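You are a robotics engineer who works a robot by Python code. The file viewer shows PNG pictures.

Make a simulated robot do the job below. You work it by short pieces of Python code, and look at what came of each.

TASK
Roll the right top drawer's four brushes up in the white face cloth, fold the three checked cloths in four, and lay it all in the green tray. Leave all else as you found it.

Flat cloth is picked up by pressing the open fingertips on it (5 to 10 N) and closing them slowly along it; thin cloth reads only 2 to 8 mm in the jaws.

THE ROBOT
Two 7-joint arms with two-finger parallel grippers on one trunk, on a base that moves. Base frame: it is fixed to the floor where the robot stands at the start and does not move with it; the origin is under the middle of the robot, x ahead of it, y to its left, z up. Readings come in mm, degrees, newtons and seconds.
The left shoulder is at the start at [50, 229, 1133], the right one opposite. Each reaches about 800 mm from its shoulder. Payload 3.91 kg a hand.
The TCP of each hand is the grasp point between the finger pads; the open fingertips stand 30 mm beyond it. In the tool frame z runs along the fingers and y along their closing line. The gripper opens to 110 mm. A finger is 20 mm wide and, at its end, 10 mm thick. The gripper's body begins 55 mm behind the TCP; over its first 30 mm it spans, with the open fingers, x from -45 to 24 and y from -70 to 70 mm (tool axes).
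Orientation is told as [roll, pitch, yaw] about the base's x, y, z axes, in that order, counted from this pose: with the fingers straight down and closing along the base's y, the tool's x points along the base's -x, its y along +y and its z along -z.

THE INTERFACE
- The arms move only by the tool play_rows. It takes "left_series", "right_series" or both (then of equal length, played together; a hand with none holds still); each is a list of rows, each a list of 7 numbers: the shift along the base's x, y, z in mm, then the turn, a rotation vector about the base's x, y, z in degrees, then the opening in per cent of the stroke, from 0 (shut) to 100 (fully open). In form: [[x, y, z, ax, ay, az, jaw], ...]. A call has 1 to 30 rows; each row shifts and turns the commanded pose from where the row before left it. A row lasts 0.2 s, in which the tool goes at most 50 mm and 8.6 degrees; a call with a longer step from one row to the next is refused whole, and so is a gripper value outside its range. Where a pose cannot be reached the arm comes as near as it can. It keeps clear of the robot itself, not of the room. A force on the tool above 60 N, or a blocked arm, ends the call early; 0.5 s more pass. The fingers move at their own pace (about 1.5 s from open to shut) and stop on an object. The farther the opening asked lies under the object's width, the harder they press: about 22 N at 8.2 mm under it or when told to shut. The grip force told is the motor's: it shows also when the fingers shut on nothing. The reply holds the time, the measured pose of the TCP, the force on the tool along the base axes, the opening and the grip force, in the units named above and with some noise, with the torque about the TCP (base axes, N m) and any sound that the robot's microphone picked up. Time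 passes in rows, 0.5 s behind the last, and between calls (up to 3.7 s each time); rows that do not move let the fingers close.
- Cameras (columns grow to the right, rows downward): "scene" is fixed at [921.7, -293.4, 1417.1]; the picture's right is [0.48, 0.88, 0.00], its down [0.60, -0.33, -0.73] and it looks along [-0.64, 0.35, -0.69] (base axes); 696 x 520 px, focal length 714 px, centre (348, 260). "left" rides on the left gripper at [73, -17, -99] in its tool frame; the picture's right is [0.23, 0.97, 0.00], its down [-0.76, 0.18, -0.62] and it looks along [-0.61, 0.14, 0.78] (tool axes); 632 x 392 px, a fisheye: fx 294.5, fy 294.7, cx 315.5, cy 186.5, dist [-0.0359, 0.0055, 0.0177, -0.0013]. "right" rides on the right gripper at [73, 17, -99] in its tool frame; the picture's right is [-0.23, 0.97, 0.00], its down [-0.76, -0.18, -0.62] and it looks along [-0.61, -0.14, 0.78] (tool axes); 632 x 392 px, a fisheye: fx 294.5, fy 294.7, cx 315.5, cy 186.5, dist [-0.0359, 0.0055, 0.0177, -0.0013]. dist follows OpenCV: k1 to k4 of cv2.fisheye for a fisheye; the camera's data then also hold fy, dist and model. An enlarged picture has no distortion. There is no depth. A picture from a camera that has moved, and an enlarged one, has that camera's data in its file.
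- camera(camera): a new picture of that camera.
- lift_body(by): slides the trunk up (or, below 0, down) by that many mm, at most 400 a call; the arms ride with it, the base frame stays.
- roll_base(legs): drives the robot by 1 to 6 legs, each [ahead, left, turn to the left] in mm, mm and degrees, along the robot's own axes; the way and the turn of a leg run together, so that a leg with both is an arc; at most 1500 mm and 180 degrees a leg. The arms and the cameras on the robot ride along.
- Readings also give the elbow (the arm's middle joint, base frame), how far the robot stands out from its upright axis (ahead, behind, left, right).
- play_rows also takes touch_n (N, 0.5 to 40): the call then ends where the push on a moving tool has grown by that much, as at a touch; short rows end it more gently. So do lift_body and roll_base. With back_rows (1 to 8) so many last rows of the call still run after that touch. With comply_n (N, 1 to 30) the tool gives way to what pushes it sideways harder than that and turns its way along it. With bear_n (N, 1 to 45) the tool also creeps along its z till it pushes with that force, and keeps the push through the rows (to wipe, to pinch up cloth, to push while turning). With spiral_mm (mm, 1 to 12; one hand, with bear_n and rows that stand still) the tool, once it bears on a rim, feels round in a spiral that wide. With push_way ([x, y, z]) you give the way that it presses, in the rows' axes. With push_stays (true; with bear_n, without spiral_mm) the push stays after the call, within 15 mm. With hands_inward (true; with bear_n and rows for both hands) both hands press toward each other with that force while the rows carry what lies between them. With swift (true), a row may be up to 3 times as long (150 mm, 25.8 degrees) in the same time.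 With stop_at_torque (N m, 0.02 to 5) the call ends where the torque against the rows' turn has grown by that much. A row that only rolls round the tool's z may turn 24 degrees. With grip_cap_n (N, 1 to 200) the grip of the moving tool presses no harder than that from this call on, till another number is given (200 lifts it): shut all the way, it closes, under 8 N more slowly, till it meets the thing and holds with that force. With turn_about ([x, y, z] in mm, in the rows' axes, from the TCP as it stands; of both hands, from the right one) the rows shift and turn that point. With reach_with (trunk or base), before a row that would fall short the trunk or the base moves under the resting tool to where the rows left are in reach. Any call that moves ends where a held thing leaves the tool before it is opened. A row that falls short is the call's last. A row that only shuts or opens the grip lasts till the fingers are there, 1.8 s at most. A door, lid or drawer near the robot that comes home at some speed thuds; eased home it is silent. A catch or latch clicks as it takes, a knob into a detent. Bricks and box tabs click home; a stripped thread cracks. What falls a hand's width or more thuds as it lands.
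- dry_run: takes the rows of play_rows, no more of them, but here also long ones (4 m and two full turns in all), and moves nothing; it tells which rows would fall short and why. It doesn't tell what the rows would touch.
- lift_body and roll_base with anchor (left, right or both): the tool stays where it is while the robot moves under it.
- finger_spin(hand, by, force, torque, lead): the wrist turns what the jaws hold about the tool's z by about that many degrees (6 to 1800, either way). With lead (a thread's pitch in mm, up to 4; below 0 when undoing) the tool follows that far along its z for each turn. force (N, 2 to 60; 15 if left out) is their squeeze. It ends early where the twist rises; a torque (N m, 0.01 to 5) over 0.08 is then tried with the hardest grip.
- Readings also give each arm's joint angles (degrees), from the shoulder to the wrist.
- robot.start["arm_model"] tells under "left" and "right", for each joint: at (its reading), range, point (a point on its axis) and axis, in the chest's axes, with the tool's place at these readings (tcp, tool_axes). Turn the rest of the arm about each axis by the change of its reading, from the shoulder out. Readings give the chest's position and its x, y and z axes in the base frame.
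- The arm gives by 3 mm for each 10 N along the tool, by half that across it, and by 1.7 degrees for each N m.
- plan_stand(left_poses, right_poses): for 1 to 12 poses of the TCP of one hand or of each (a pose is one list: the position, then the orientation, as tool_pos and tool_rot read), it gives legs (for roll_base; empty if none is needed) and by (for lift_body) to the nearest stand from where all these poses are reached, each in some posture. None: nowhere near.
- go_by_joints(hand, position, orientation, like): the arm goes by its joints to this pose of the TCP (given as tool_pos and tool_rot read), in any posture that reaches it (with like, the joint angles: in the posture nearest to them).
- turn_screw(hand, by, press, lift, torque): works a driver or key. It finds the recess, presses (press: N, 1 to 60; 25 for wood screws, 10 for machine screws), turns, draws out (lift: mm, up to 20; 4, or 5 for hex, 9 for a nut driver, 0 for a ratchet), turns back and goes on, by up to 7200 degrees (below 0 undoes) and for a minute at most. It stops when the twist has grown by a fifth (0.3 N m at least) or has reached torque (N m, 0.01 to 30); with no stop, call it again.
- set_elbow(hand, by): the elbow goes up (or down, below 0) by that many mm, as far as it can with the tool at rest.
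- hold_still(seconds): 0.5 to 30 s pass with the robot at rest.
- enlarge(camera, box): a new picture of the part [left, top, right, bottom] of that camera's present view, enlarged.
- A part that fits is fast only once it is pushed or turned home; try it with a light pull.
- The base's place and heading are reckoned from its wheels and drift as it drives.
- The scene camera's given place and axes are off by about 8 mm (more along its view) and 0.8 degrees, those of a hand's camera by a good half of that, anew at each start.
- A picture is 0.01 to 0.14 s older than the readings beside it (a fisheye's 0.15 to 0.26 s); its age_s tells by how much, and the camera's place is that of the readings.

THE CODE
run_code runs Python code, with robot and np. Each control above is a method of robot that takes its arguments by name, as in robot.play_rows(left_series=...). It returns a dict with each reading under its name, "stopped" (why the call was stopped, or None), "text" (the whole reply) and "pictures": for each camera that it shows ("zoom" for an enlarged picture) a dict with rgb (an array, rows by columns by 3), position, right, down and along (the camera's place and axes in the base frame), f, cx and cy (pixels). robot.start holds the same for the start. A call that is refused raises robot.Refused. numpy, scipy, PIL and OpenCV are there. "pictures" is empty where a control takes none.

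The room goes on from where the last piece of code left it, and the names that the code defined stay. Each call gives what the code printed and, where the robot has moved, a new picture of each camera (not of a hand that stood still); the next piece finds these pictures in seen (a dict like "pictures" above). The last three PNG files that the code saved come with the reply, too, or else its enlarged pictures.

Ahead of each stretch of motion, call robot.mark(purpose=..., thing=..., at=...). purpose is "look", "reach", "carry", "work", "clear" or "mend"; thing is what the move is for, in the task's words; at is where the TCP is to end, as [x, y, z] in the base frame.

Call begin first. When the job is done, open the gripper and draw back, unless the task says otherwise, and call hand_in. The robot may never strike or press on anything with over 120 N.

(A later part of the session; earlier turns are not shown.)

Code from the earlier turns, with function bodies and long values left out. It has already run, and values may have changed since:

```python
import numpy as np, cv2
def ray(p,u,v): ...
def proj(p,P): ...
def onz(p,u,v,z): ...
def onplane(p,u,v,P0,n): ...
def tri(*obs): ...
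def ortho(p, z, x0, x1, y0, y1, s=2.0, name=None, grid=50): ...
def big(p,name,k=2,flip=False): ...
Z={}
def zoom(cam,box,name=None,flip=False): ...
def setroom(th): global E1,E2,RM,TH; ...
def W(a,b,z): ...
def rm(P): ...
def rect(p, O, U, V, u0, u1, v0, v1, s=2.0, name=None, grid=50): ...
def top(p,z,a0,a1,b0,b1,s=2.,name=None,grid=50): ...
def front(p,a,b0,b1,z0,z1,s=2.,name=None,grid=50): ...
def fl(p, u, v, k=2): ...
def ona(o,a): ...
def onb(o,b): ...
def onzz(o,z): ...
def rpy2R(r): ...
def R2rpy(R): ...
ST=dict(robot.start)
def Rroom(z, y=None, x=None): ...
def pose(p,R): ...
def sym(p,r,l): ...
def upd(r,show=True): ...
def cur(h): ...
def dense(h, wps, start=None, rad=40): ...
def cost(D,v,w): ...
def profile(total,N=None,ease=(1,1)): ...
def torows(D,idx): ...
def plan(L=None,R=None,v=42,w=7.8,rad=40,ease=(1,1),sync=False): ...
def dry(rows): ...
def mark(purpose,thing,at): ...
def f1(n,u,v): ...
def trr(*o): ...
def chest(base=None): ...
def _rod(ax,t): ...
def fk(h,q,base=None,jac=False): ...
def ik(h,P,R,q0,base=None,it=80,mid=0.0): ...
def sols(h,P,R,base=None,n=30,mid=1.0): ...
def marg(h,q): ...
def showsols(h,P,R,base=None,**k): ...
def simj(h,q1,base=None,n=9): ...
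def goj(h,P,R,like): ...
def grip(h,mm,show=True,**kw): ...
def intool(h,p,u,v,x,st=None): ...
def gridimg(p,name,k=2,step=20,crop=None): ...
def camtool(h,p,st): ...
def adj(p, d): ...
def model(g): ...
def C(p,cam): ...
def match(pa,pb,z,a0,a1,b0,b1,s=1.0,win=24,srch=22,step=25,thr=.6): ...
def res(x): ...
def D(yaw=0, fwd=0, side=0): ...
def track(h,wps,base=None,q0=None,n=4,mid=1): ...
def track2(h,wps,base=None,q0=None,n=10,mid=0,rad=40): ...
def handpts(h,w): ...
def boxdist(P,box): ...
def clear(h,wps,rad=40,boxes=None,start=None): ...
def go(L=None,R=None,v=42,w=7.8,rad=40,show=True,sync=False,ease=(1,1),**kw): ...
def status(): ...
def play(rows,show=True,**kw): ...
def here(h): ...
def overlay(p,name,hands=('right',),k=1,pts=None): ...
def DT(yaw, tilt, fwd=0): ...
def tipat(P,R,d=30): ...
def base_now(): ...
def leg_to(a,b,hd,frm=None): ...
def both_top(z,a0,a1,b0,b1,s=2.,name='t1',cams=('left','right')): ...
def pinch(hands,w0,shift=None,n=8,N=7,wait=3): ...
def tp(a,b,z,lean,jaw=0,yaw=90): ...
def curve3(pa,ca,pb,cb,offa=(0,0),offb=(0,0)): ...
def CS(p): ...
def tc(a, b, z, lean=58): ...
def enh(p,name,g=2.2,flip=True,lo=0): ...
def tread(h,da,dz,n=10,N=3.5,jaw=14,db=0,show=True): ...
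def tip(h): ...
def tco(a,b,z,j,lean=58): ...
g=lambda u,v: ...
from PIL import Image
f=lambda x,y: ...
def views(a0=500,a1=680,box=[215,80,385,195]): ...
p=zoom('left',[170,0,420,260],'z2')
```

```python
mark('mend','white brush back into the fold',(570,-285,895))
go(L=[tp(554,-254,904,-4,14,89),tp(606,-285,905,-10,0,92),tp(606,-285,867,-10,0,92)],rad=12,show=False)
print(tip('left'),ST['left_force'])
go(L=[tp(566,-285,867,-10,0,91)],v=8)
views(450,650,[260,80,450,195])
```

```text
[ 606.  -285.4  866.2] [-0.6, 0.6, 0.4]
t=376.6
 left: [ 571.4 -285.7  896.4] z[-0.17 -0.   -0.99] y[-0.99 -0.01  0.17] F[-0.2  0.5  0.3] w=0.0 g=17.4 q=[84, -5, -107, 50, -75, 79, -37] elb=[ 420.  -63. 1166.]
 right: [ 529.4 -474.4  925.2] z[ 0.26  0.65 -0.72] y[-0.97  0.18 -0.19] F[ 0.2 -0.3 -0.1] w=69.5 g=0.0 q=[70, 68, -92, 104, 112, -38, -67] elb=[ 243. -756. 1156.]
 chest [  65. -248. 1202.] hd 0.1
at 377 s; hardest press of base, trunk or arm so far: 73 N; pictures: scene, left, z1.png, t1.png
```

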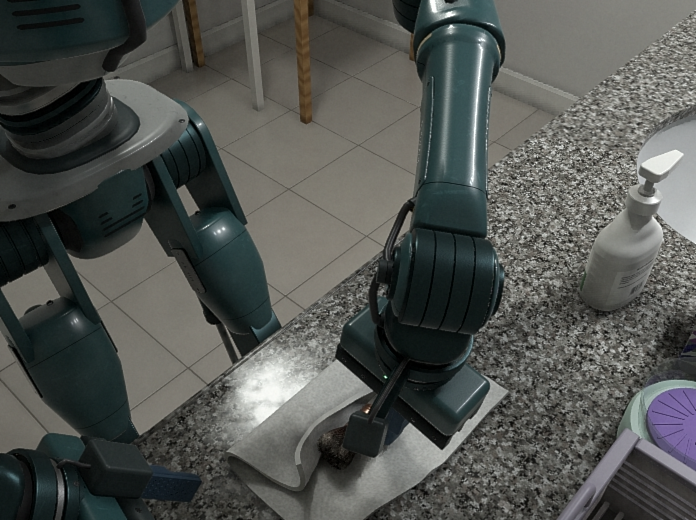

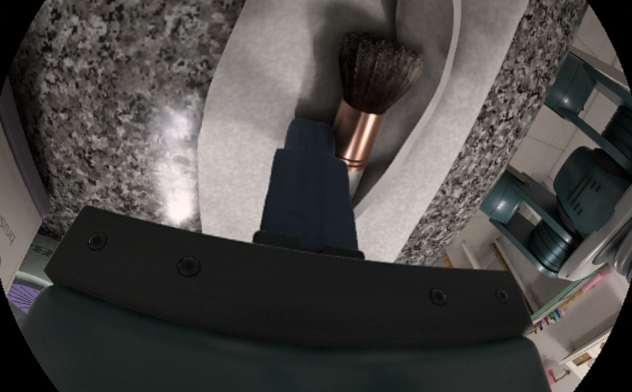

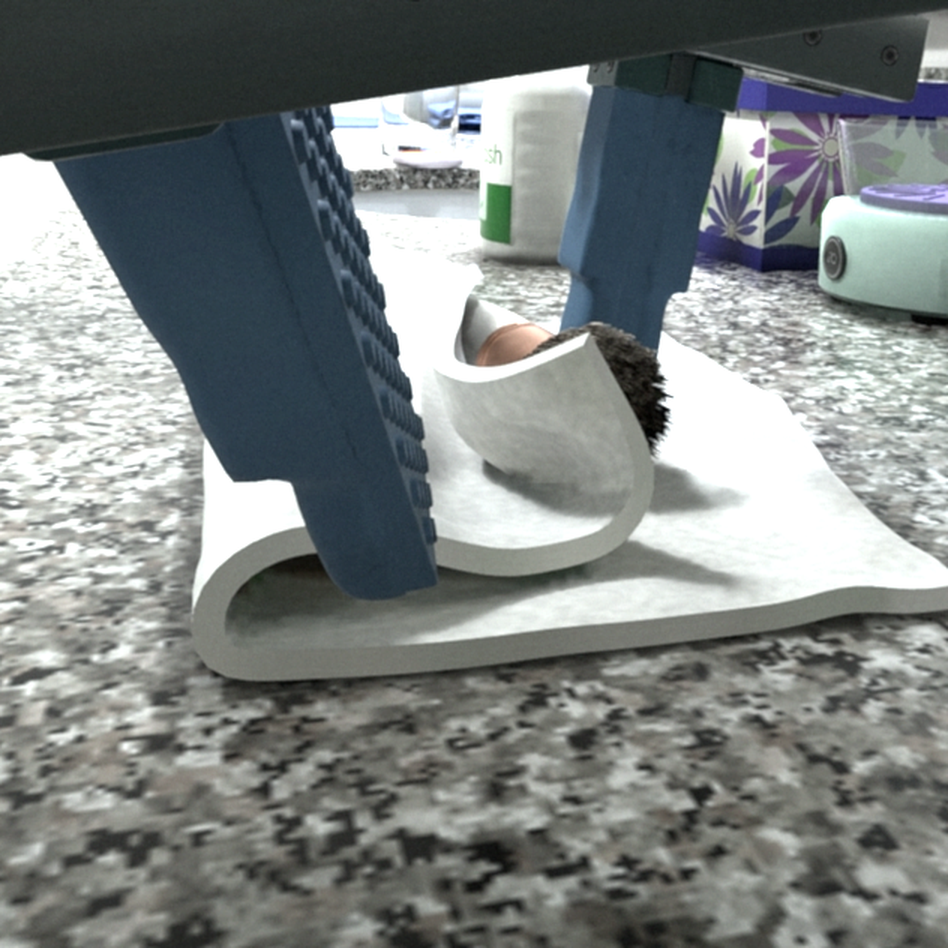

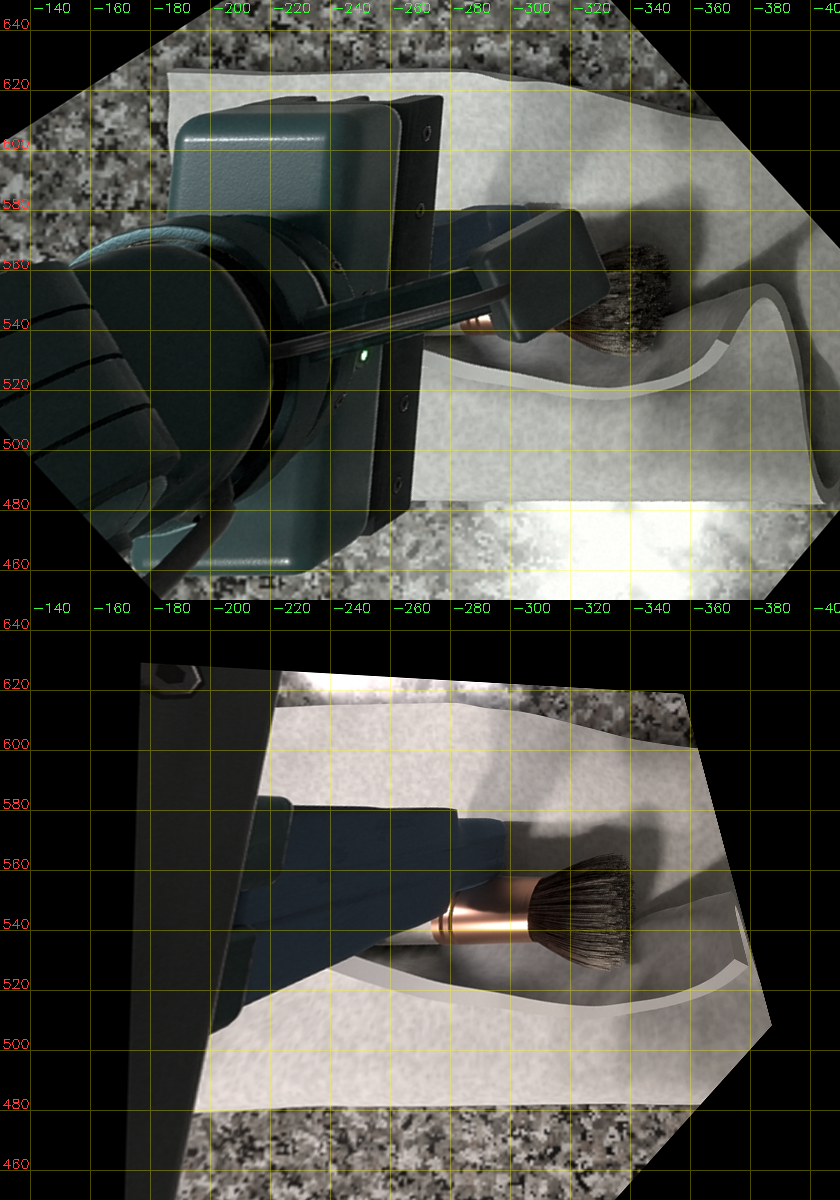

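```python
p=zoom('scene',[240,400,380,520],'z1'); enh(p,'z1',2.2,False,10)
p=zoom('left',[330,0,530,200],'z2'); enh(p,'z2',1.5,True,10)
p=zoom('right',[290,90,390,170],'z3'); enh(p,'z3',1.8,True)
```

```text
at 377 s; hardest press of base, trunk or arm so far: 73 N; pictures: z1.png, z2.png, z3.png
```

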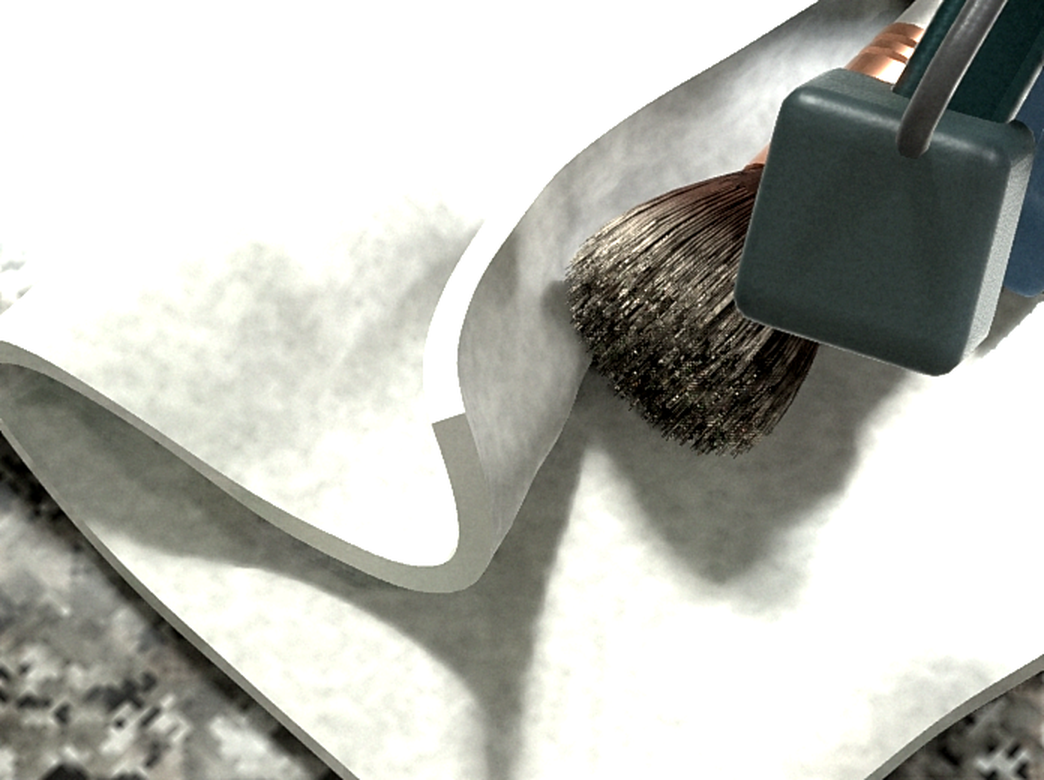

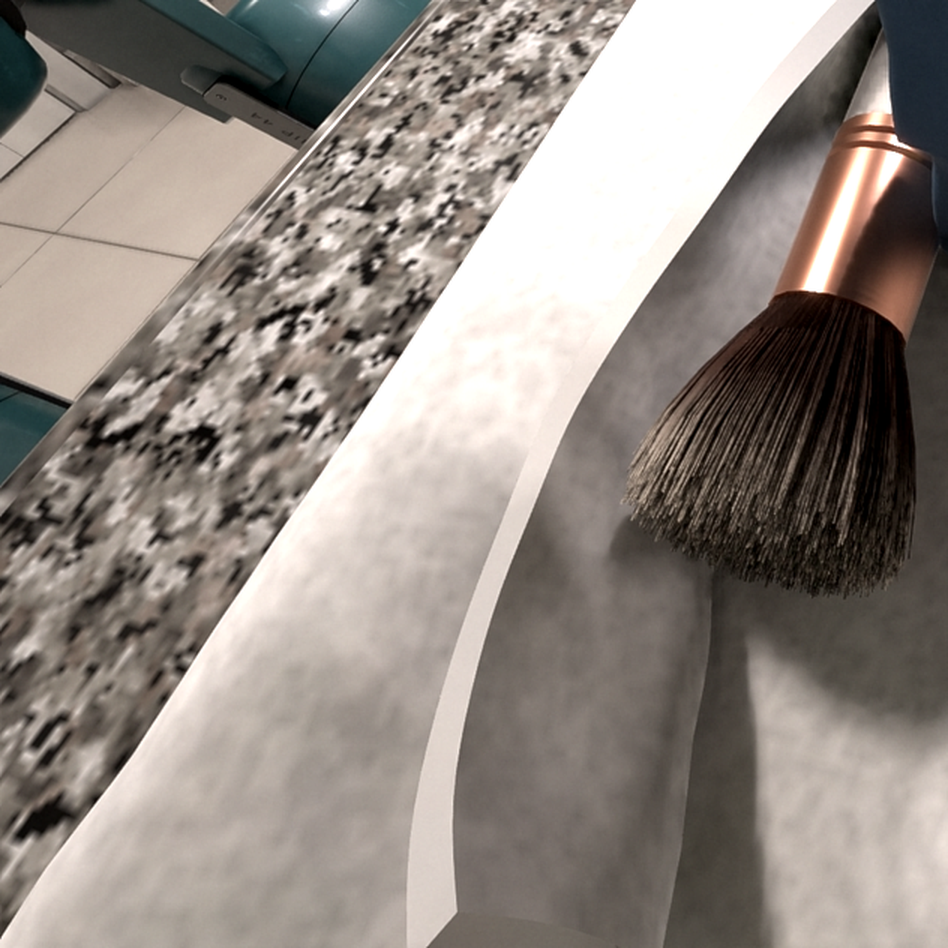

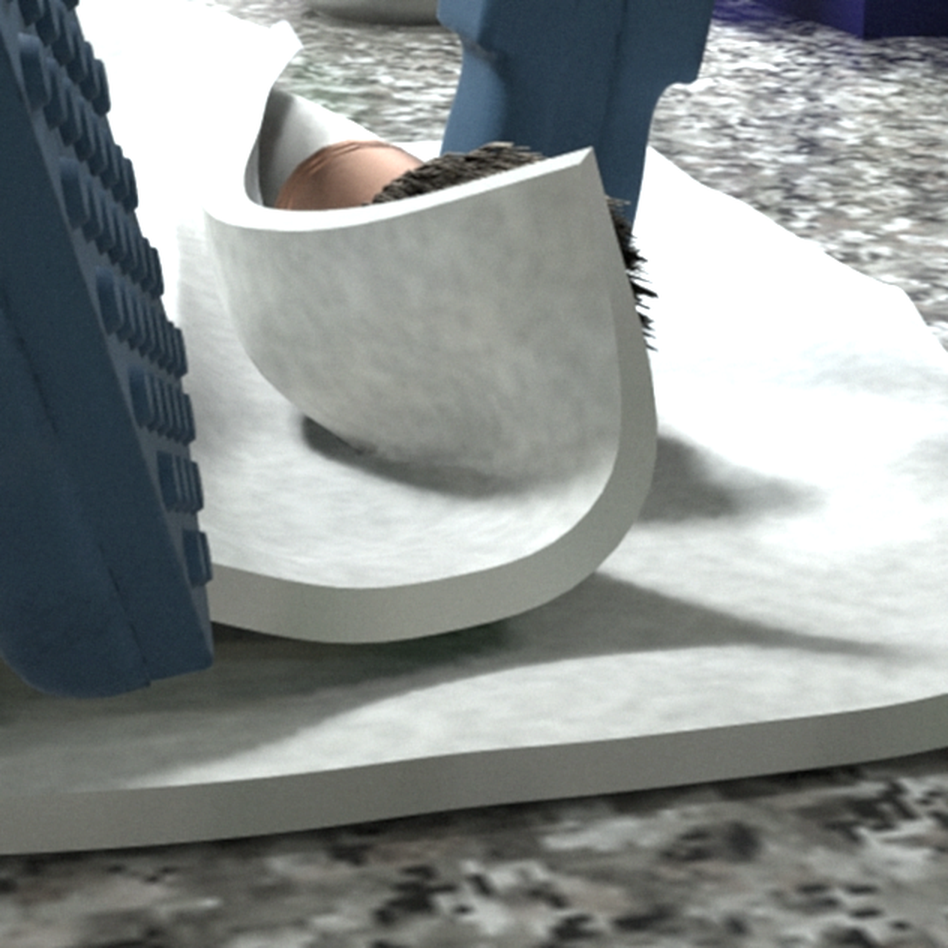

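```python
ps=CS(Z['z1']); pl=C(Z['z2'],'left'); pr=C(Z['z3'],'right')
S=lambda x,y:(ps,x/1.5,y/1.5); Lf=lambda x,y:(pl,632-x/1.5,632-y/1.5); Rt=lambda x,y:(pr,632-x/1.5,632-y/1.5)
print('corner s+r',trr(S(466,413),Rt(593,149)))
print('corner s+l',trr(S(466,413),Lf(457,912)))
print('corner l+r',trr(Lf(457,912),Rt(593,149)))
print('bulge',trr(S(495,555),Rt(652,470)))
print('head end',[onzz(Lf(*xy),z) for xy,z in [((625,495),878),((910,560),878),((770,580),880)]])
print('edge',[onzz(Lf(*xy),895) for xy in [(455,780),(490,620),(590,380),(700,220),(770,120),(870,10)]])
```

```text
corner s+r (array([ 548.6, -378. ,  901.1]), [0.6, 0.6])
corner s+l (array([ 541.1, -372.6,  889. ]), [2.5, 2.5])
corner l+r (array([ 548.3, -370.2,  900.9]), [2.4, 2.4])
bulge (array([ 554. , -379.6,  873.1]), [0.2, 0.2])
head end [array([ 528.6, -336.5,  878. ]), array([ 566.3, -335.8,  878. ]), array([ 551.8, -341.4,  880. ])]
edge [array([ 536.2, -363.6,  895. ]), array([ 531.7, -352.2,  895. ]), array([ 528.8, -328.6,  895. ]), array([ 532.4, -306.7,  895. ]), array([ 535.2, -290.1,  895. ]), array([ 542.7, -268.2,  895. ])]
at 377 s; hardest press of base, trunk or arm so far: 73 N; pictures: none, as the robot has not moved
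```

```python
Rr=D(90,0,40)
def rt(a,b,z,j,lean=0,side=40,yaw=90):
    R=D(yaw,lean,side); return (tipat((a,b,z),R),R,j)
mark('reach','hem of the face cloth',tipat((547,-366,884),Rr))
go(L=[tp(570,-283,867,-10,0,91),tp(569,-262,867,-10,0,91)],R=[rt(548,-395,906,40),rt(548,-366,884,38)],v=22,rad=10,show=False)
grip('right',0)
p=zoom('right',[230,40,430,200],'z1'); enh(p,'z1',1.8,True)
```

```text
t=380.1
 left: [ 573.9 -261.8  896.3] z[-0.18  0.   -0.98] y[-0.98 -0.03  0.18] F[-0.3  0.4  0.3] w=0.0 g=16.7 q=[85, -1, -107, 54, -75, 79, -37] elb=[ 423.  -41. 1168.]
 right: [ 547.9 -385.1  907.3] z[ 0.    0.64 -0.76] y[-1.  0. -0.] F[ 0.2 -0.3  0. ] w=3.2 g=22.0 q=[74, 48, -94, 90, 115, -50, -64] elb=[ 328. -694. 1137.]
 chest [  65. -248. 1201.] hd 0.1
at 380 s; hardest press of base, trunk or arm so far: 73 N; pictures: scene, right, left, z1.png
```

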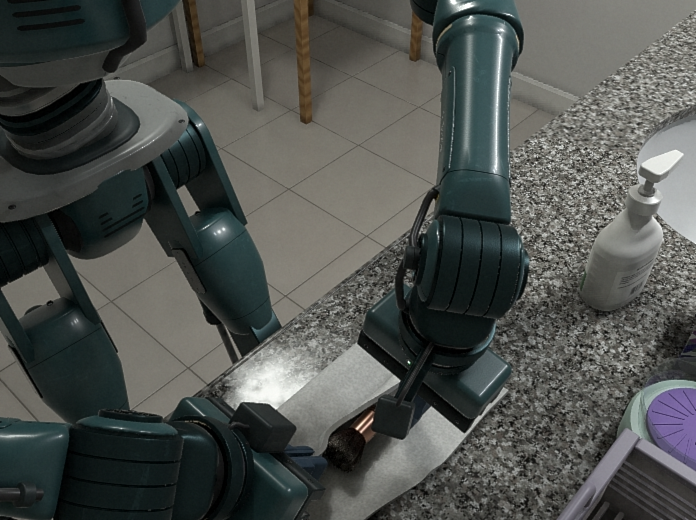

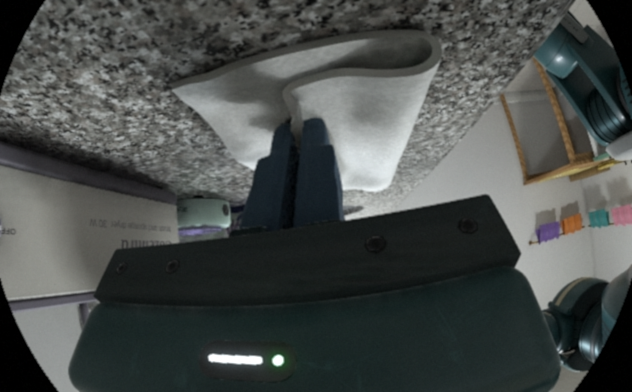

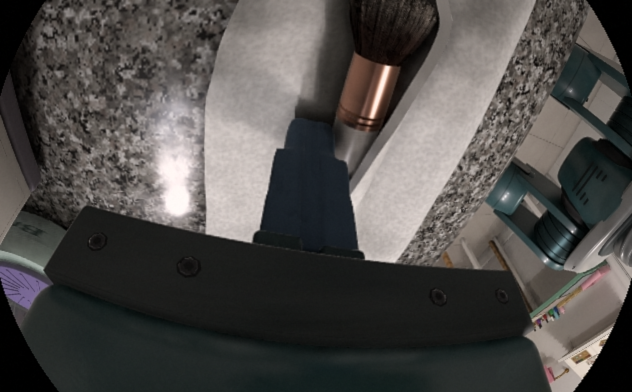

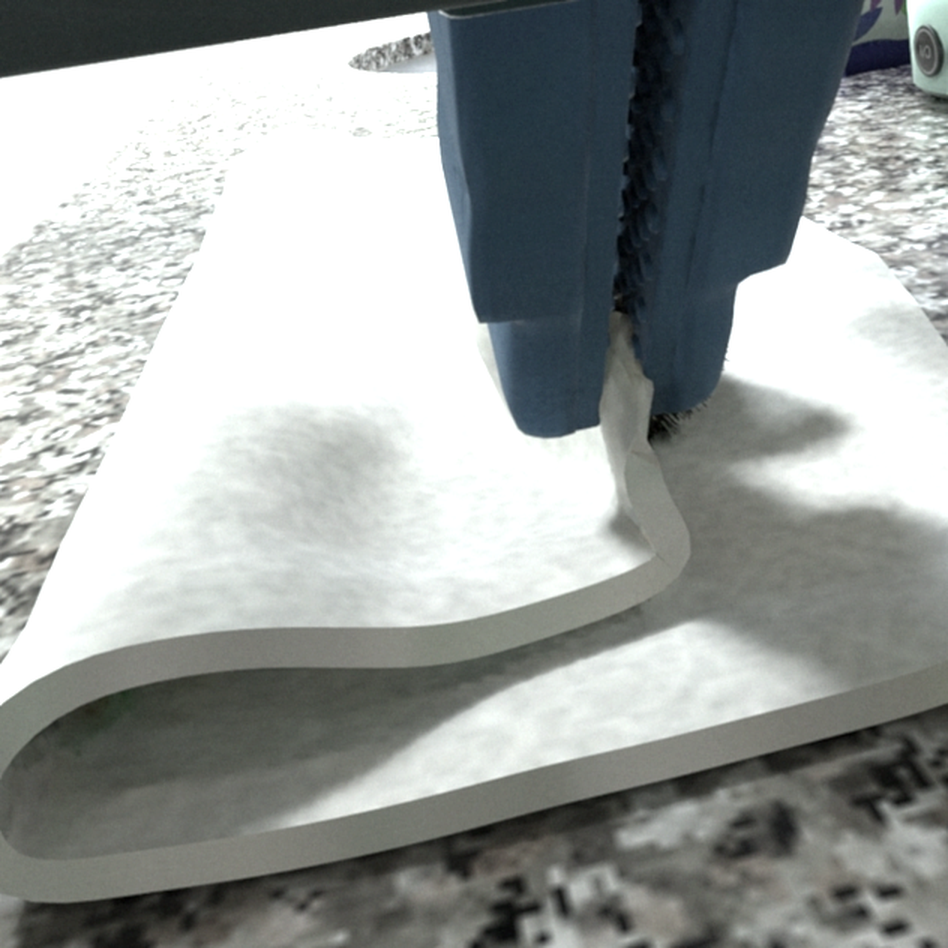

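```python
mark('mend','lift the hem',tipat((512,-372,938),Rr))
go(R=[rt(538,-368,915,0),rt(512,-372,938,0)],v=14,rad=10)
p=zoom('right',[200,0,450,200],'z1'); enh(p,'z1',1.8,True)
p=zoom('left',[300,0,560,260],'z2'); enh(p,'z2',1.3,True)
```

```text
t=381.8
 left: [ 573.8 -261.9  896.4] z[-0.18  0.   -0.98] y[-0.98 -0.02  0.18] F[-0.4  0.4  0.3] w=0.0 g=17.3 q=[85, -1, -107, 54, -75, 79, -37] elb=[ 423.  -41. 1168.]
 right: [ 511.5 -391.7  960.7] z[-0.    0.64 -0.77] y[-1. -0.  0.] F[ 0.2 -0.1  0.1] w=3.2 g=22.2 q=[78, 56, -92, 103, 113, -53, -55] elb=[ 302. -722. 1161.]
 chest [  65. -248. 1201.] hd 0.1
at 382 s; hardest press of base, trunk or arm so far: 73 N; pictures: scene, right, z1.png, z2.png
```

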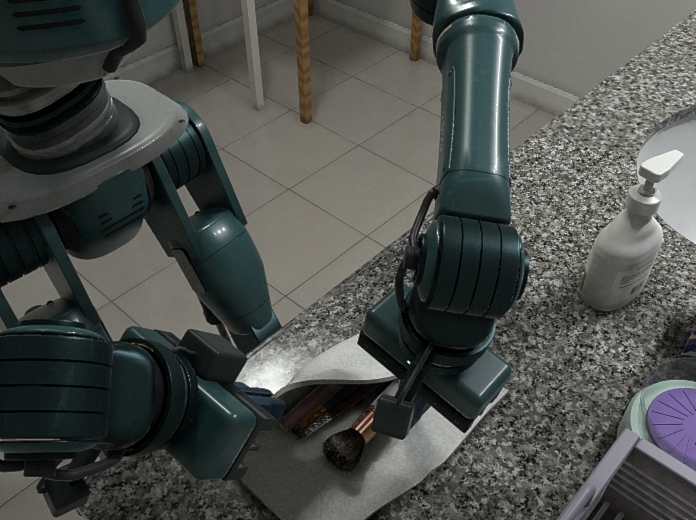

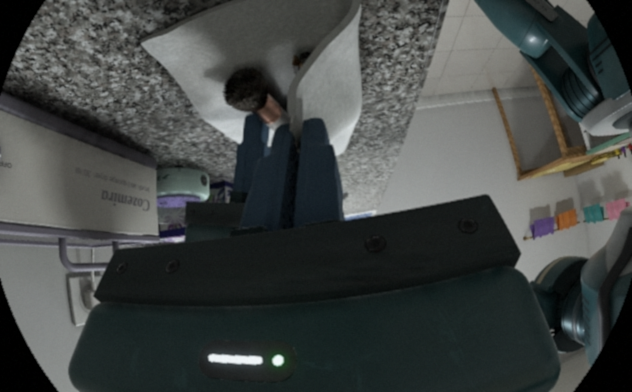

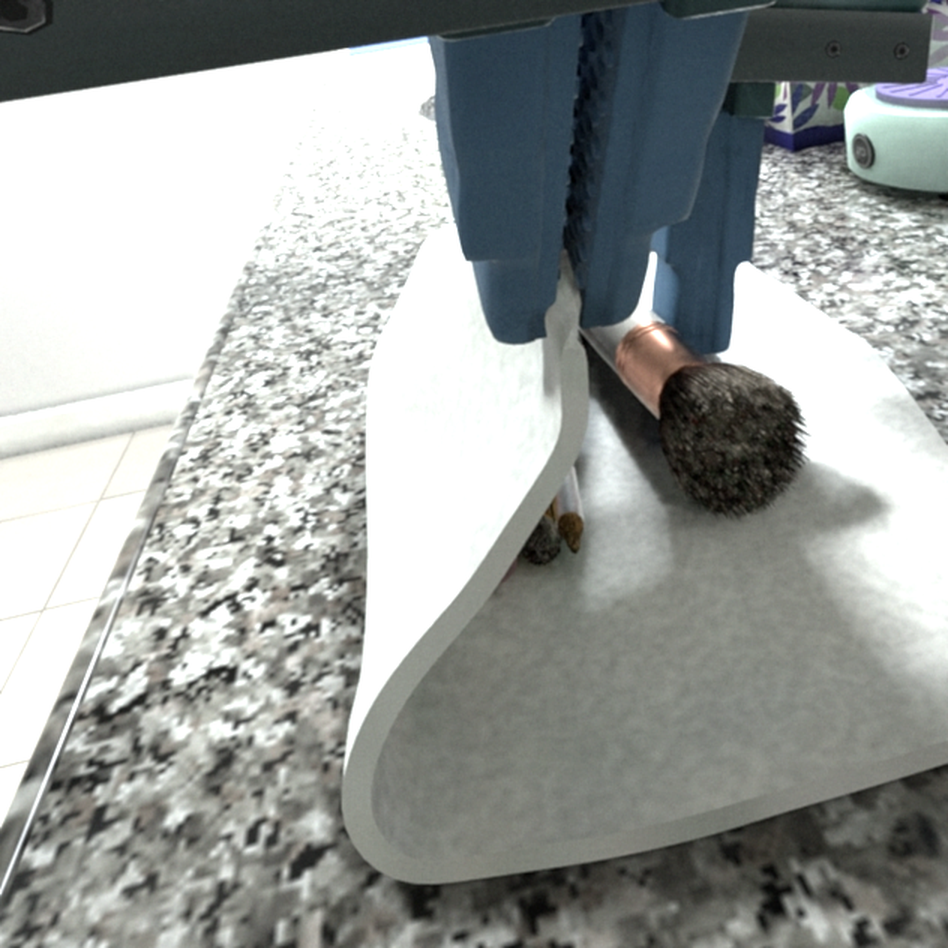

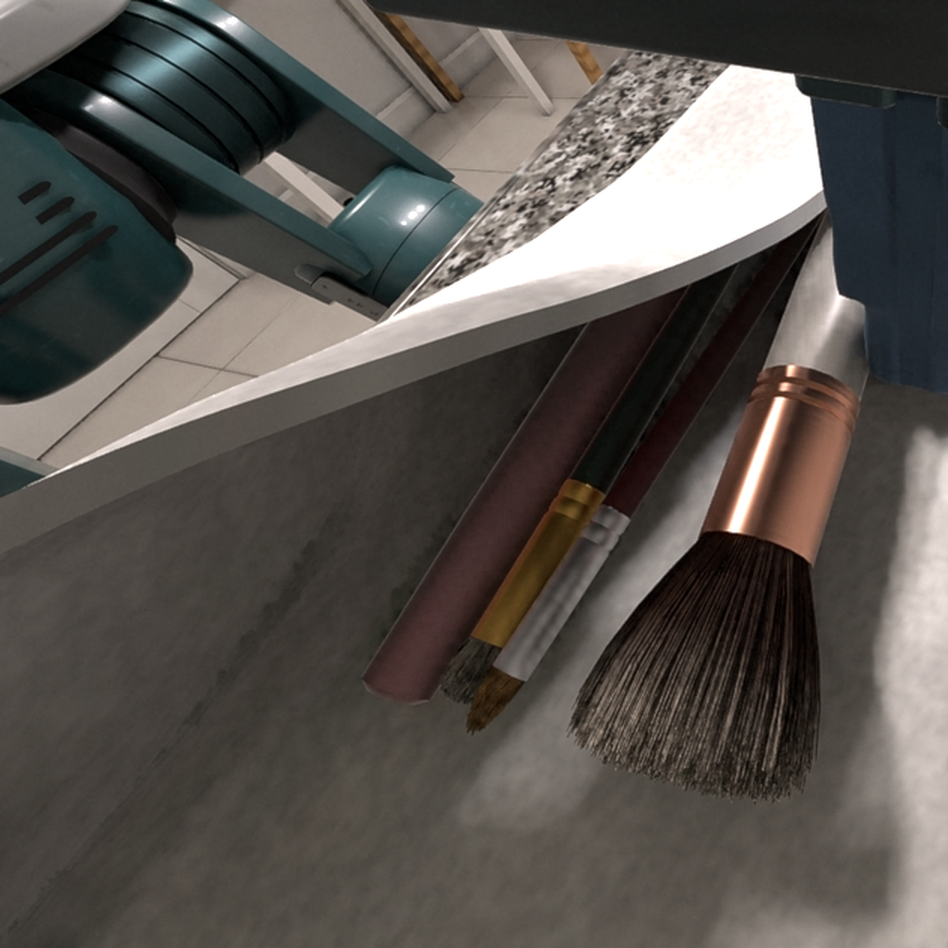

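```python
pl=C(Z['z2'],'left'); ps=CS(zoom('scene',[230,330,470,520]))
Image.fromarray(np.vstack([top(pl,868,450,630,-420,-140,3.,None,20),top(ps,868,450,630,-420,-140,3.,None,20)])).save('t1.png')
```

```text
at 382 s; hardest press of base, trunk or arm so far: 73 N; pictures: t1.png
```

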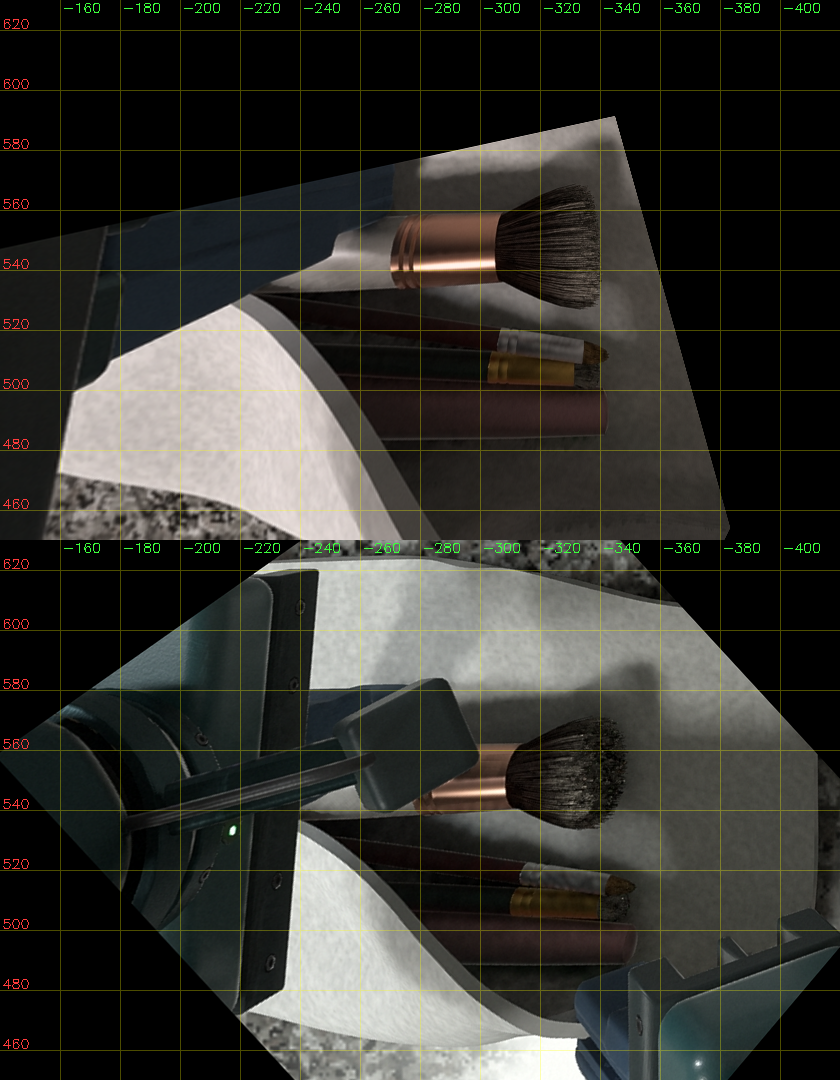

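```python
mark('mend','bunch the brushes in the fold',(536,-262,896))
go(L=[tp(532,-262,867,-10,0,89)],R=[rt(492,-374,938,0)],v=7,sync=True)
p=zoom('left',[280,0,560,280],'z2'); enh(p,'z2',1.3,True)
pl=C(Z['z2'],'left'); ps=CS(zoom('scene',[230,300,470,520]))
Image.fromarray(np.vstack([top(pl,872,430,630,-420,-140,3.,None,20),top(ps,872,430,630,-420,-140,3.,None,20)])).save('t1.png')
```

```text
t=383.9
 left: [ 537.1 -261.9  896.5] z[-0.17 -0.   -0.99] y[-0.98  0.02  0.17] F[-0.1  0.3  0.5] w=0.0 g=17.8 q=[87, 4, -108, 68, -77, 76, -30] elb=[ 424.  -15. 1176.]
 right: [ 492.9 -393.2  960.9] z[-0.    0.64 -0.77] y[-1. -0.  0.] F[ 0.4 -0.1 -0.2] w=3.2 g=21.9 q=[78, 58, -92, 108, 111, -52, -53] elb=[ 291. -730. 1162.]
 chest [  65. -248. 1201.] hd 0.1
at 384 s; hardest press of base, trunk or arm so far: 73 N; pictures: scene, right, left, z2.png, t1.png
```

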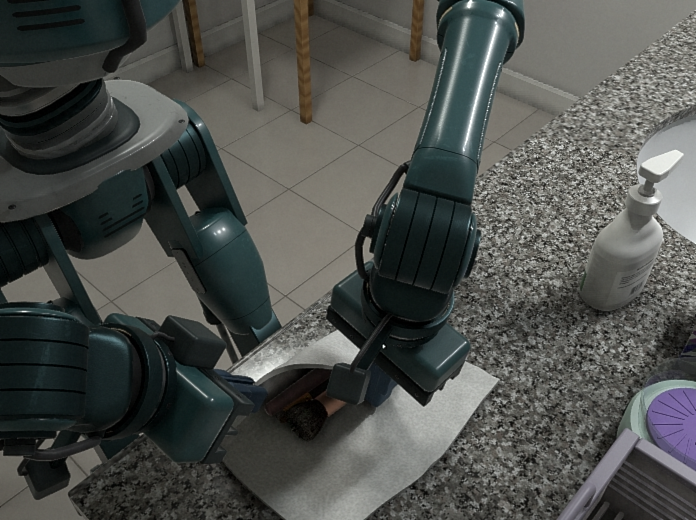

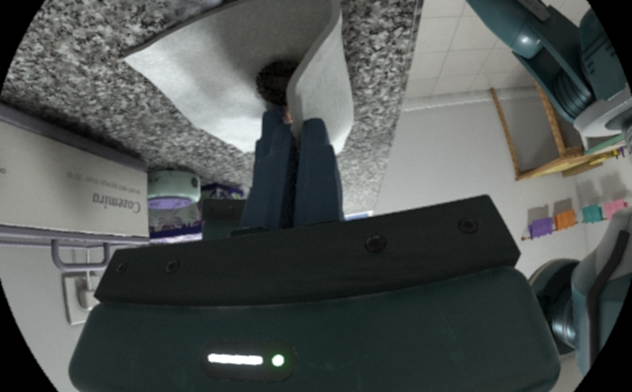

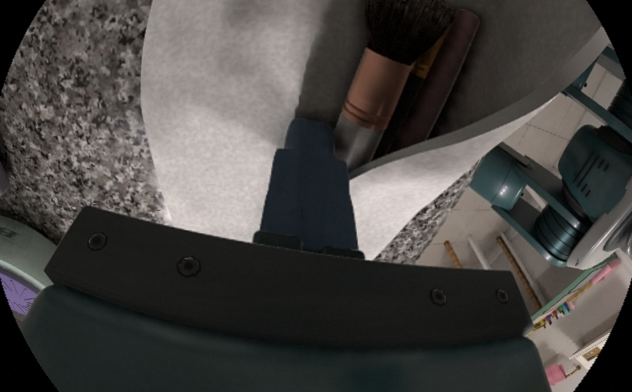

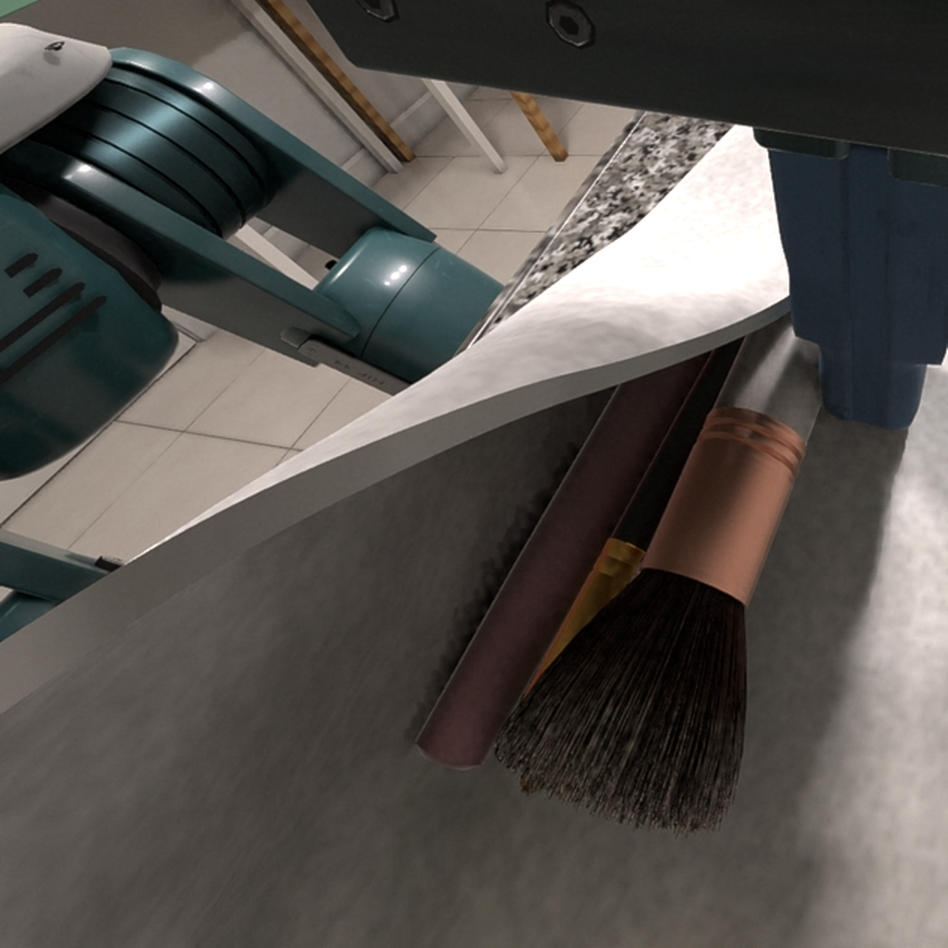

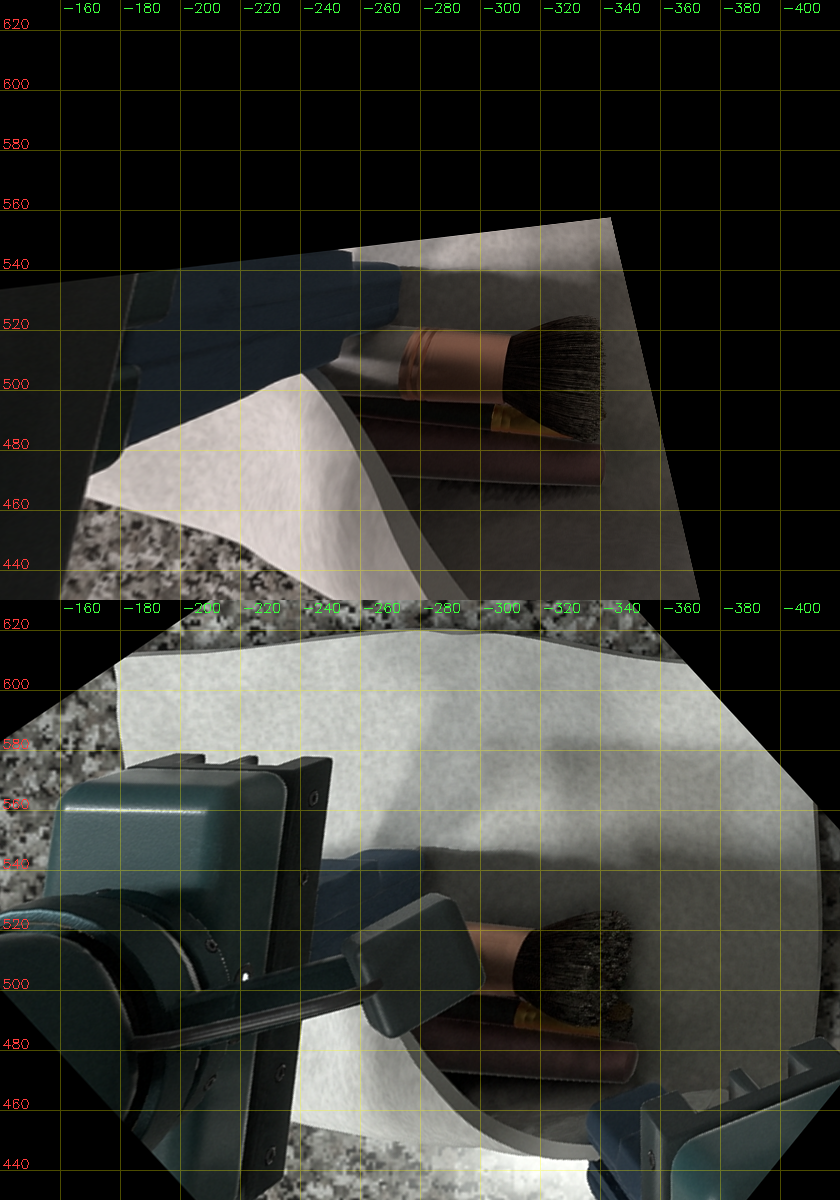

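```python
mark('work','lay the hem over the brushes',tipat((532,-378,893),D(90,-25,30)))
go(L=[tp(548,-262,872,-8,0,90),tp(565,-240,895,-3,20,90),tp(588,-203,880,0,30,90)],R=[rt(494,-374,939,0),rt(522,-377,922,0,-15,35),rt(534,-378,893,0,-25,30)],v=14,rad=15)
p=zoom('left',[230,0,530,280],'z2'); enh(p,'z2',1.3,True)
pl=C(Z['z2'],'left'); ps=CS(zoom('scene',[230,300,470,520]))
Image.fromarray(np.vstack([top(pl,880,430,630,-420,-140,3.,None,20),top(ps,880,430,630,-420,-140,3.,None,20)])).save('t1.png')
```

```text
t=386.6
 left: [ 588.2 -202.6  909.7] z[ 0.  0. -1.] y[-1.  0.  0.] F[-0.4  0.4  0.1] w=29.6 g=0.0 q=[90, 12, -110, 72, -84, 71, -32] elb=[ 421.   29. 1195.]
 right: [ 546.4 -391.1  916.6] z[-0.42  0.45 -0.78] y[-0.91 -0.21  0.37] F[0.1 0.1 0.1] w=3.2 g=22.2 q=[78, 33, -95, 68, 123, -83, -69] elb=[ 379. -630. 1143.]
 chest [  65. -247. 1203.] hd 0.1
at 387 s; hardest press of base, trunk or arm so far: 73 N; pictures: scene, right, left, z2.png, t1.png
```

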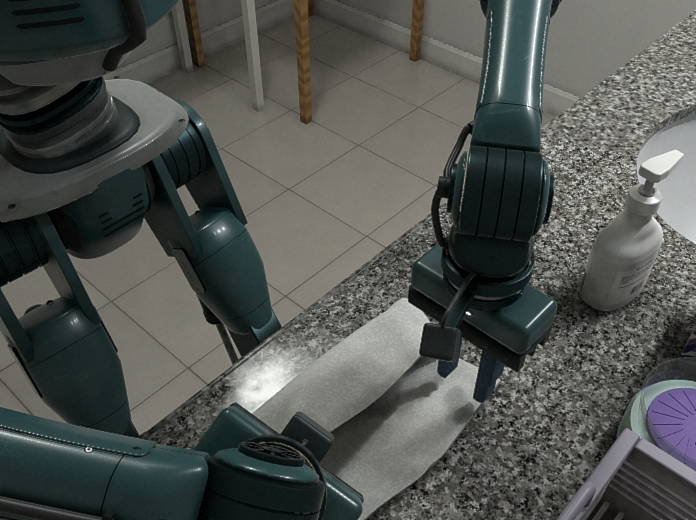

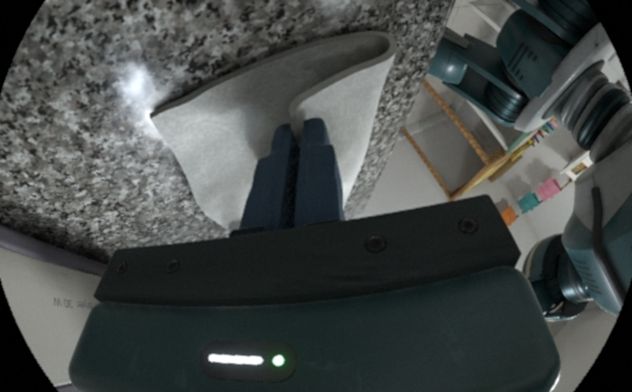

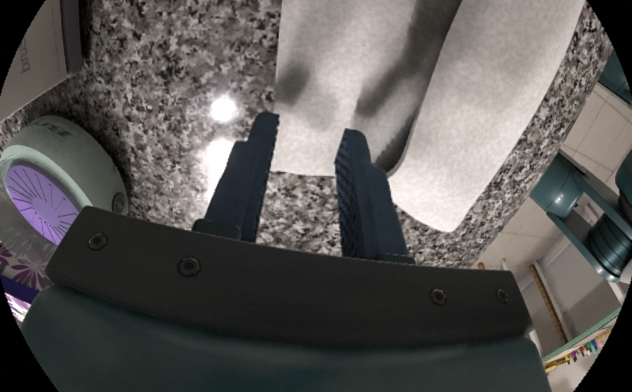

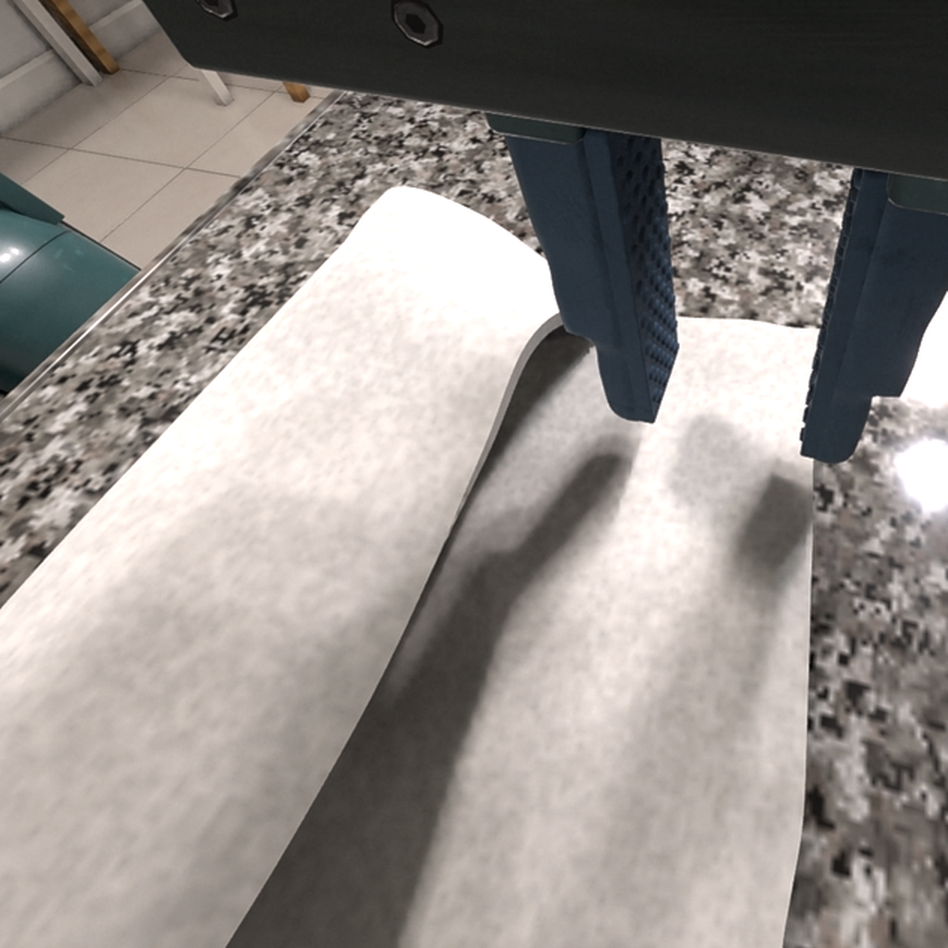

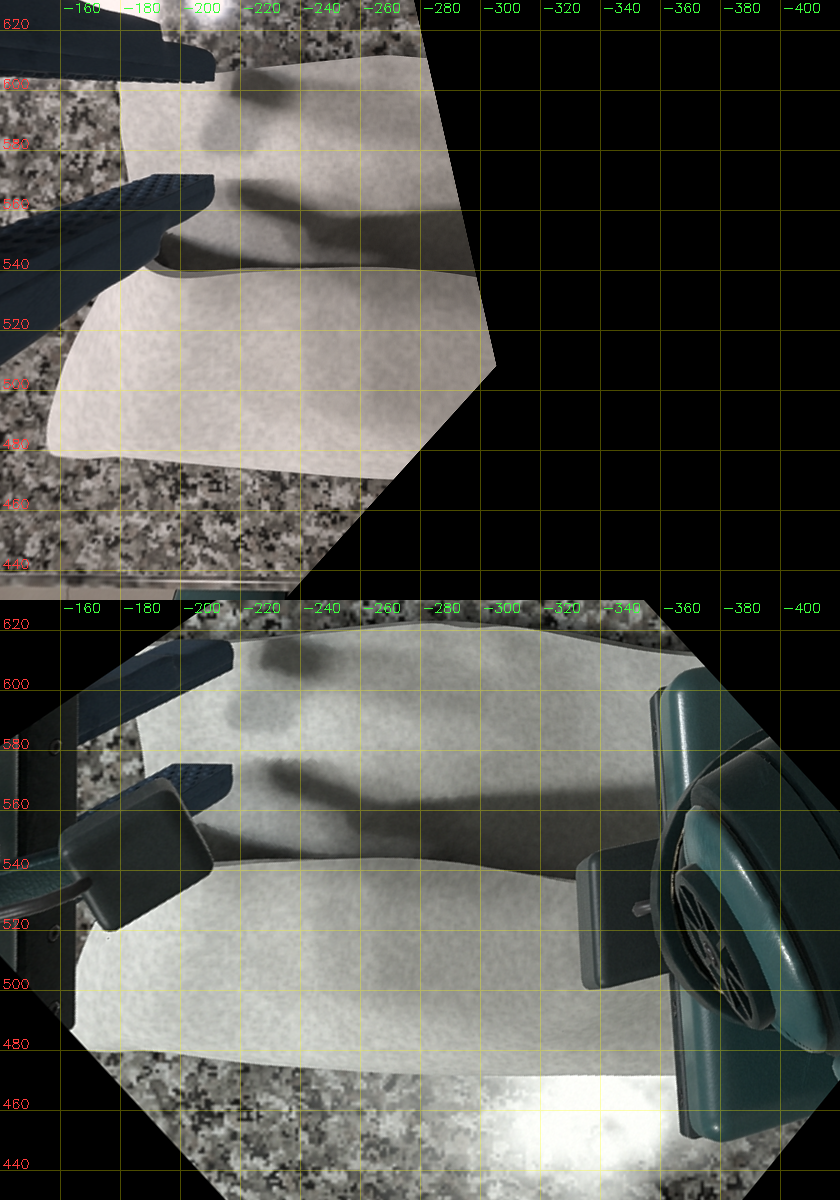

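```python
mark('work','lay the hem over the brushes',tipat((512,-380,900),D(90,-20,28)))
go(R=[rt(512,-380,901,0,-20,28)],v=7)
def tops(z=882,a0=430,a1=630,b0=-420,b1=-140,name='t1'):
    pl=C(zoom('left',[230,0,530,280]),'left'); ps=CS(zoom('scene',[200,300,500,520]))
    Image.fromarray(np.vstack([top(pl,z,a0,a1,b0,b1,3.,None,20),top(ps,z,a0,a1,b0,b1,3.,None,20)])).save(name+'.png')
tops()
p=zoom('right',[220,10,420,190],'z1'); enh(p,'z1',1.8,True)
```

```text
t=388.0
 left: [ 588.  -202.9  910. ] z[ 0.  0. -1.] y[-1.    0.01  0.  ] F[-0.3  0.6  0.1] w=29.6 g=0.0 q=[91, 12, -111, 72, -82, 70, -32] elb=[ 422.   28. 1199.]
 right: [ 522.4 -393.8  926.3] z[-0.34  0.44 -0.83] y[-0.94 -0.16  0.3 ] F[ 0.3 -0.2  0.3] w=3.2 g=22.1 q=[81, 40, -97, 82, 120, -75, -61] elb=[ 361. -663. 1158.]
 chest [  65. -248. 1201.] hd 0.1
at 388 s; hardest press of base, trunk or arm so far: 73 N; pictures: scene, right, t1.png, z1.png
```

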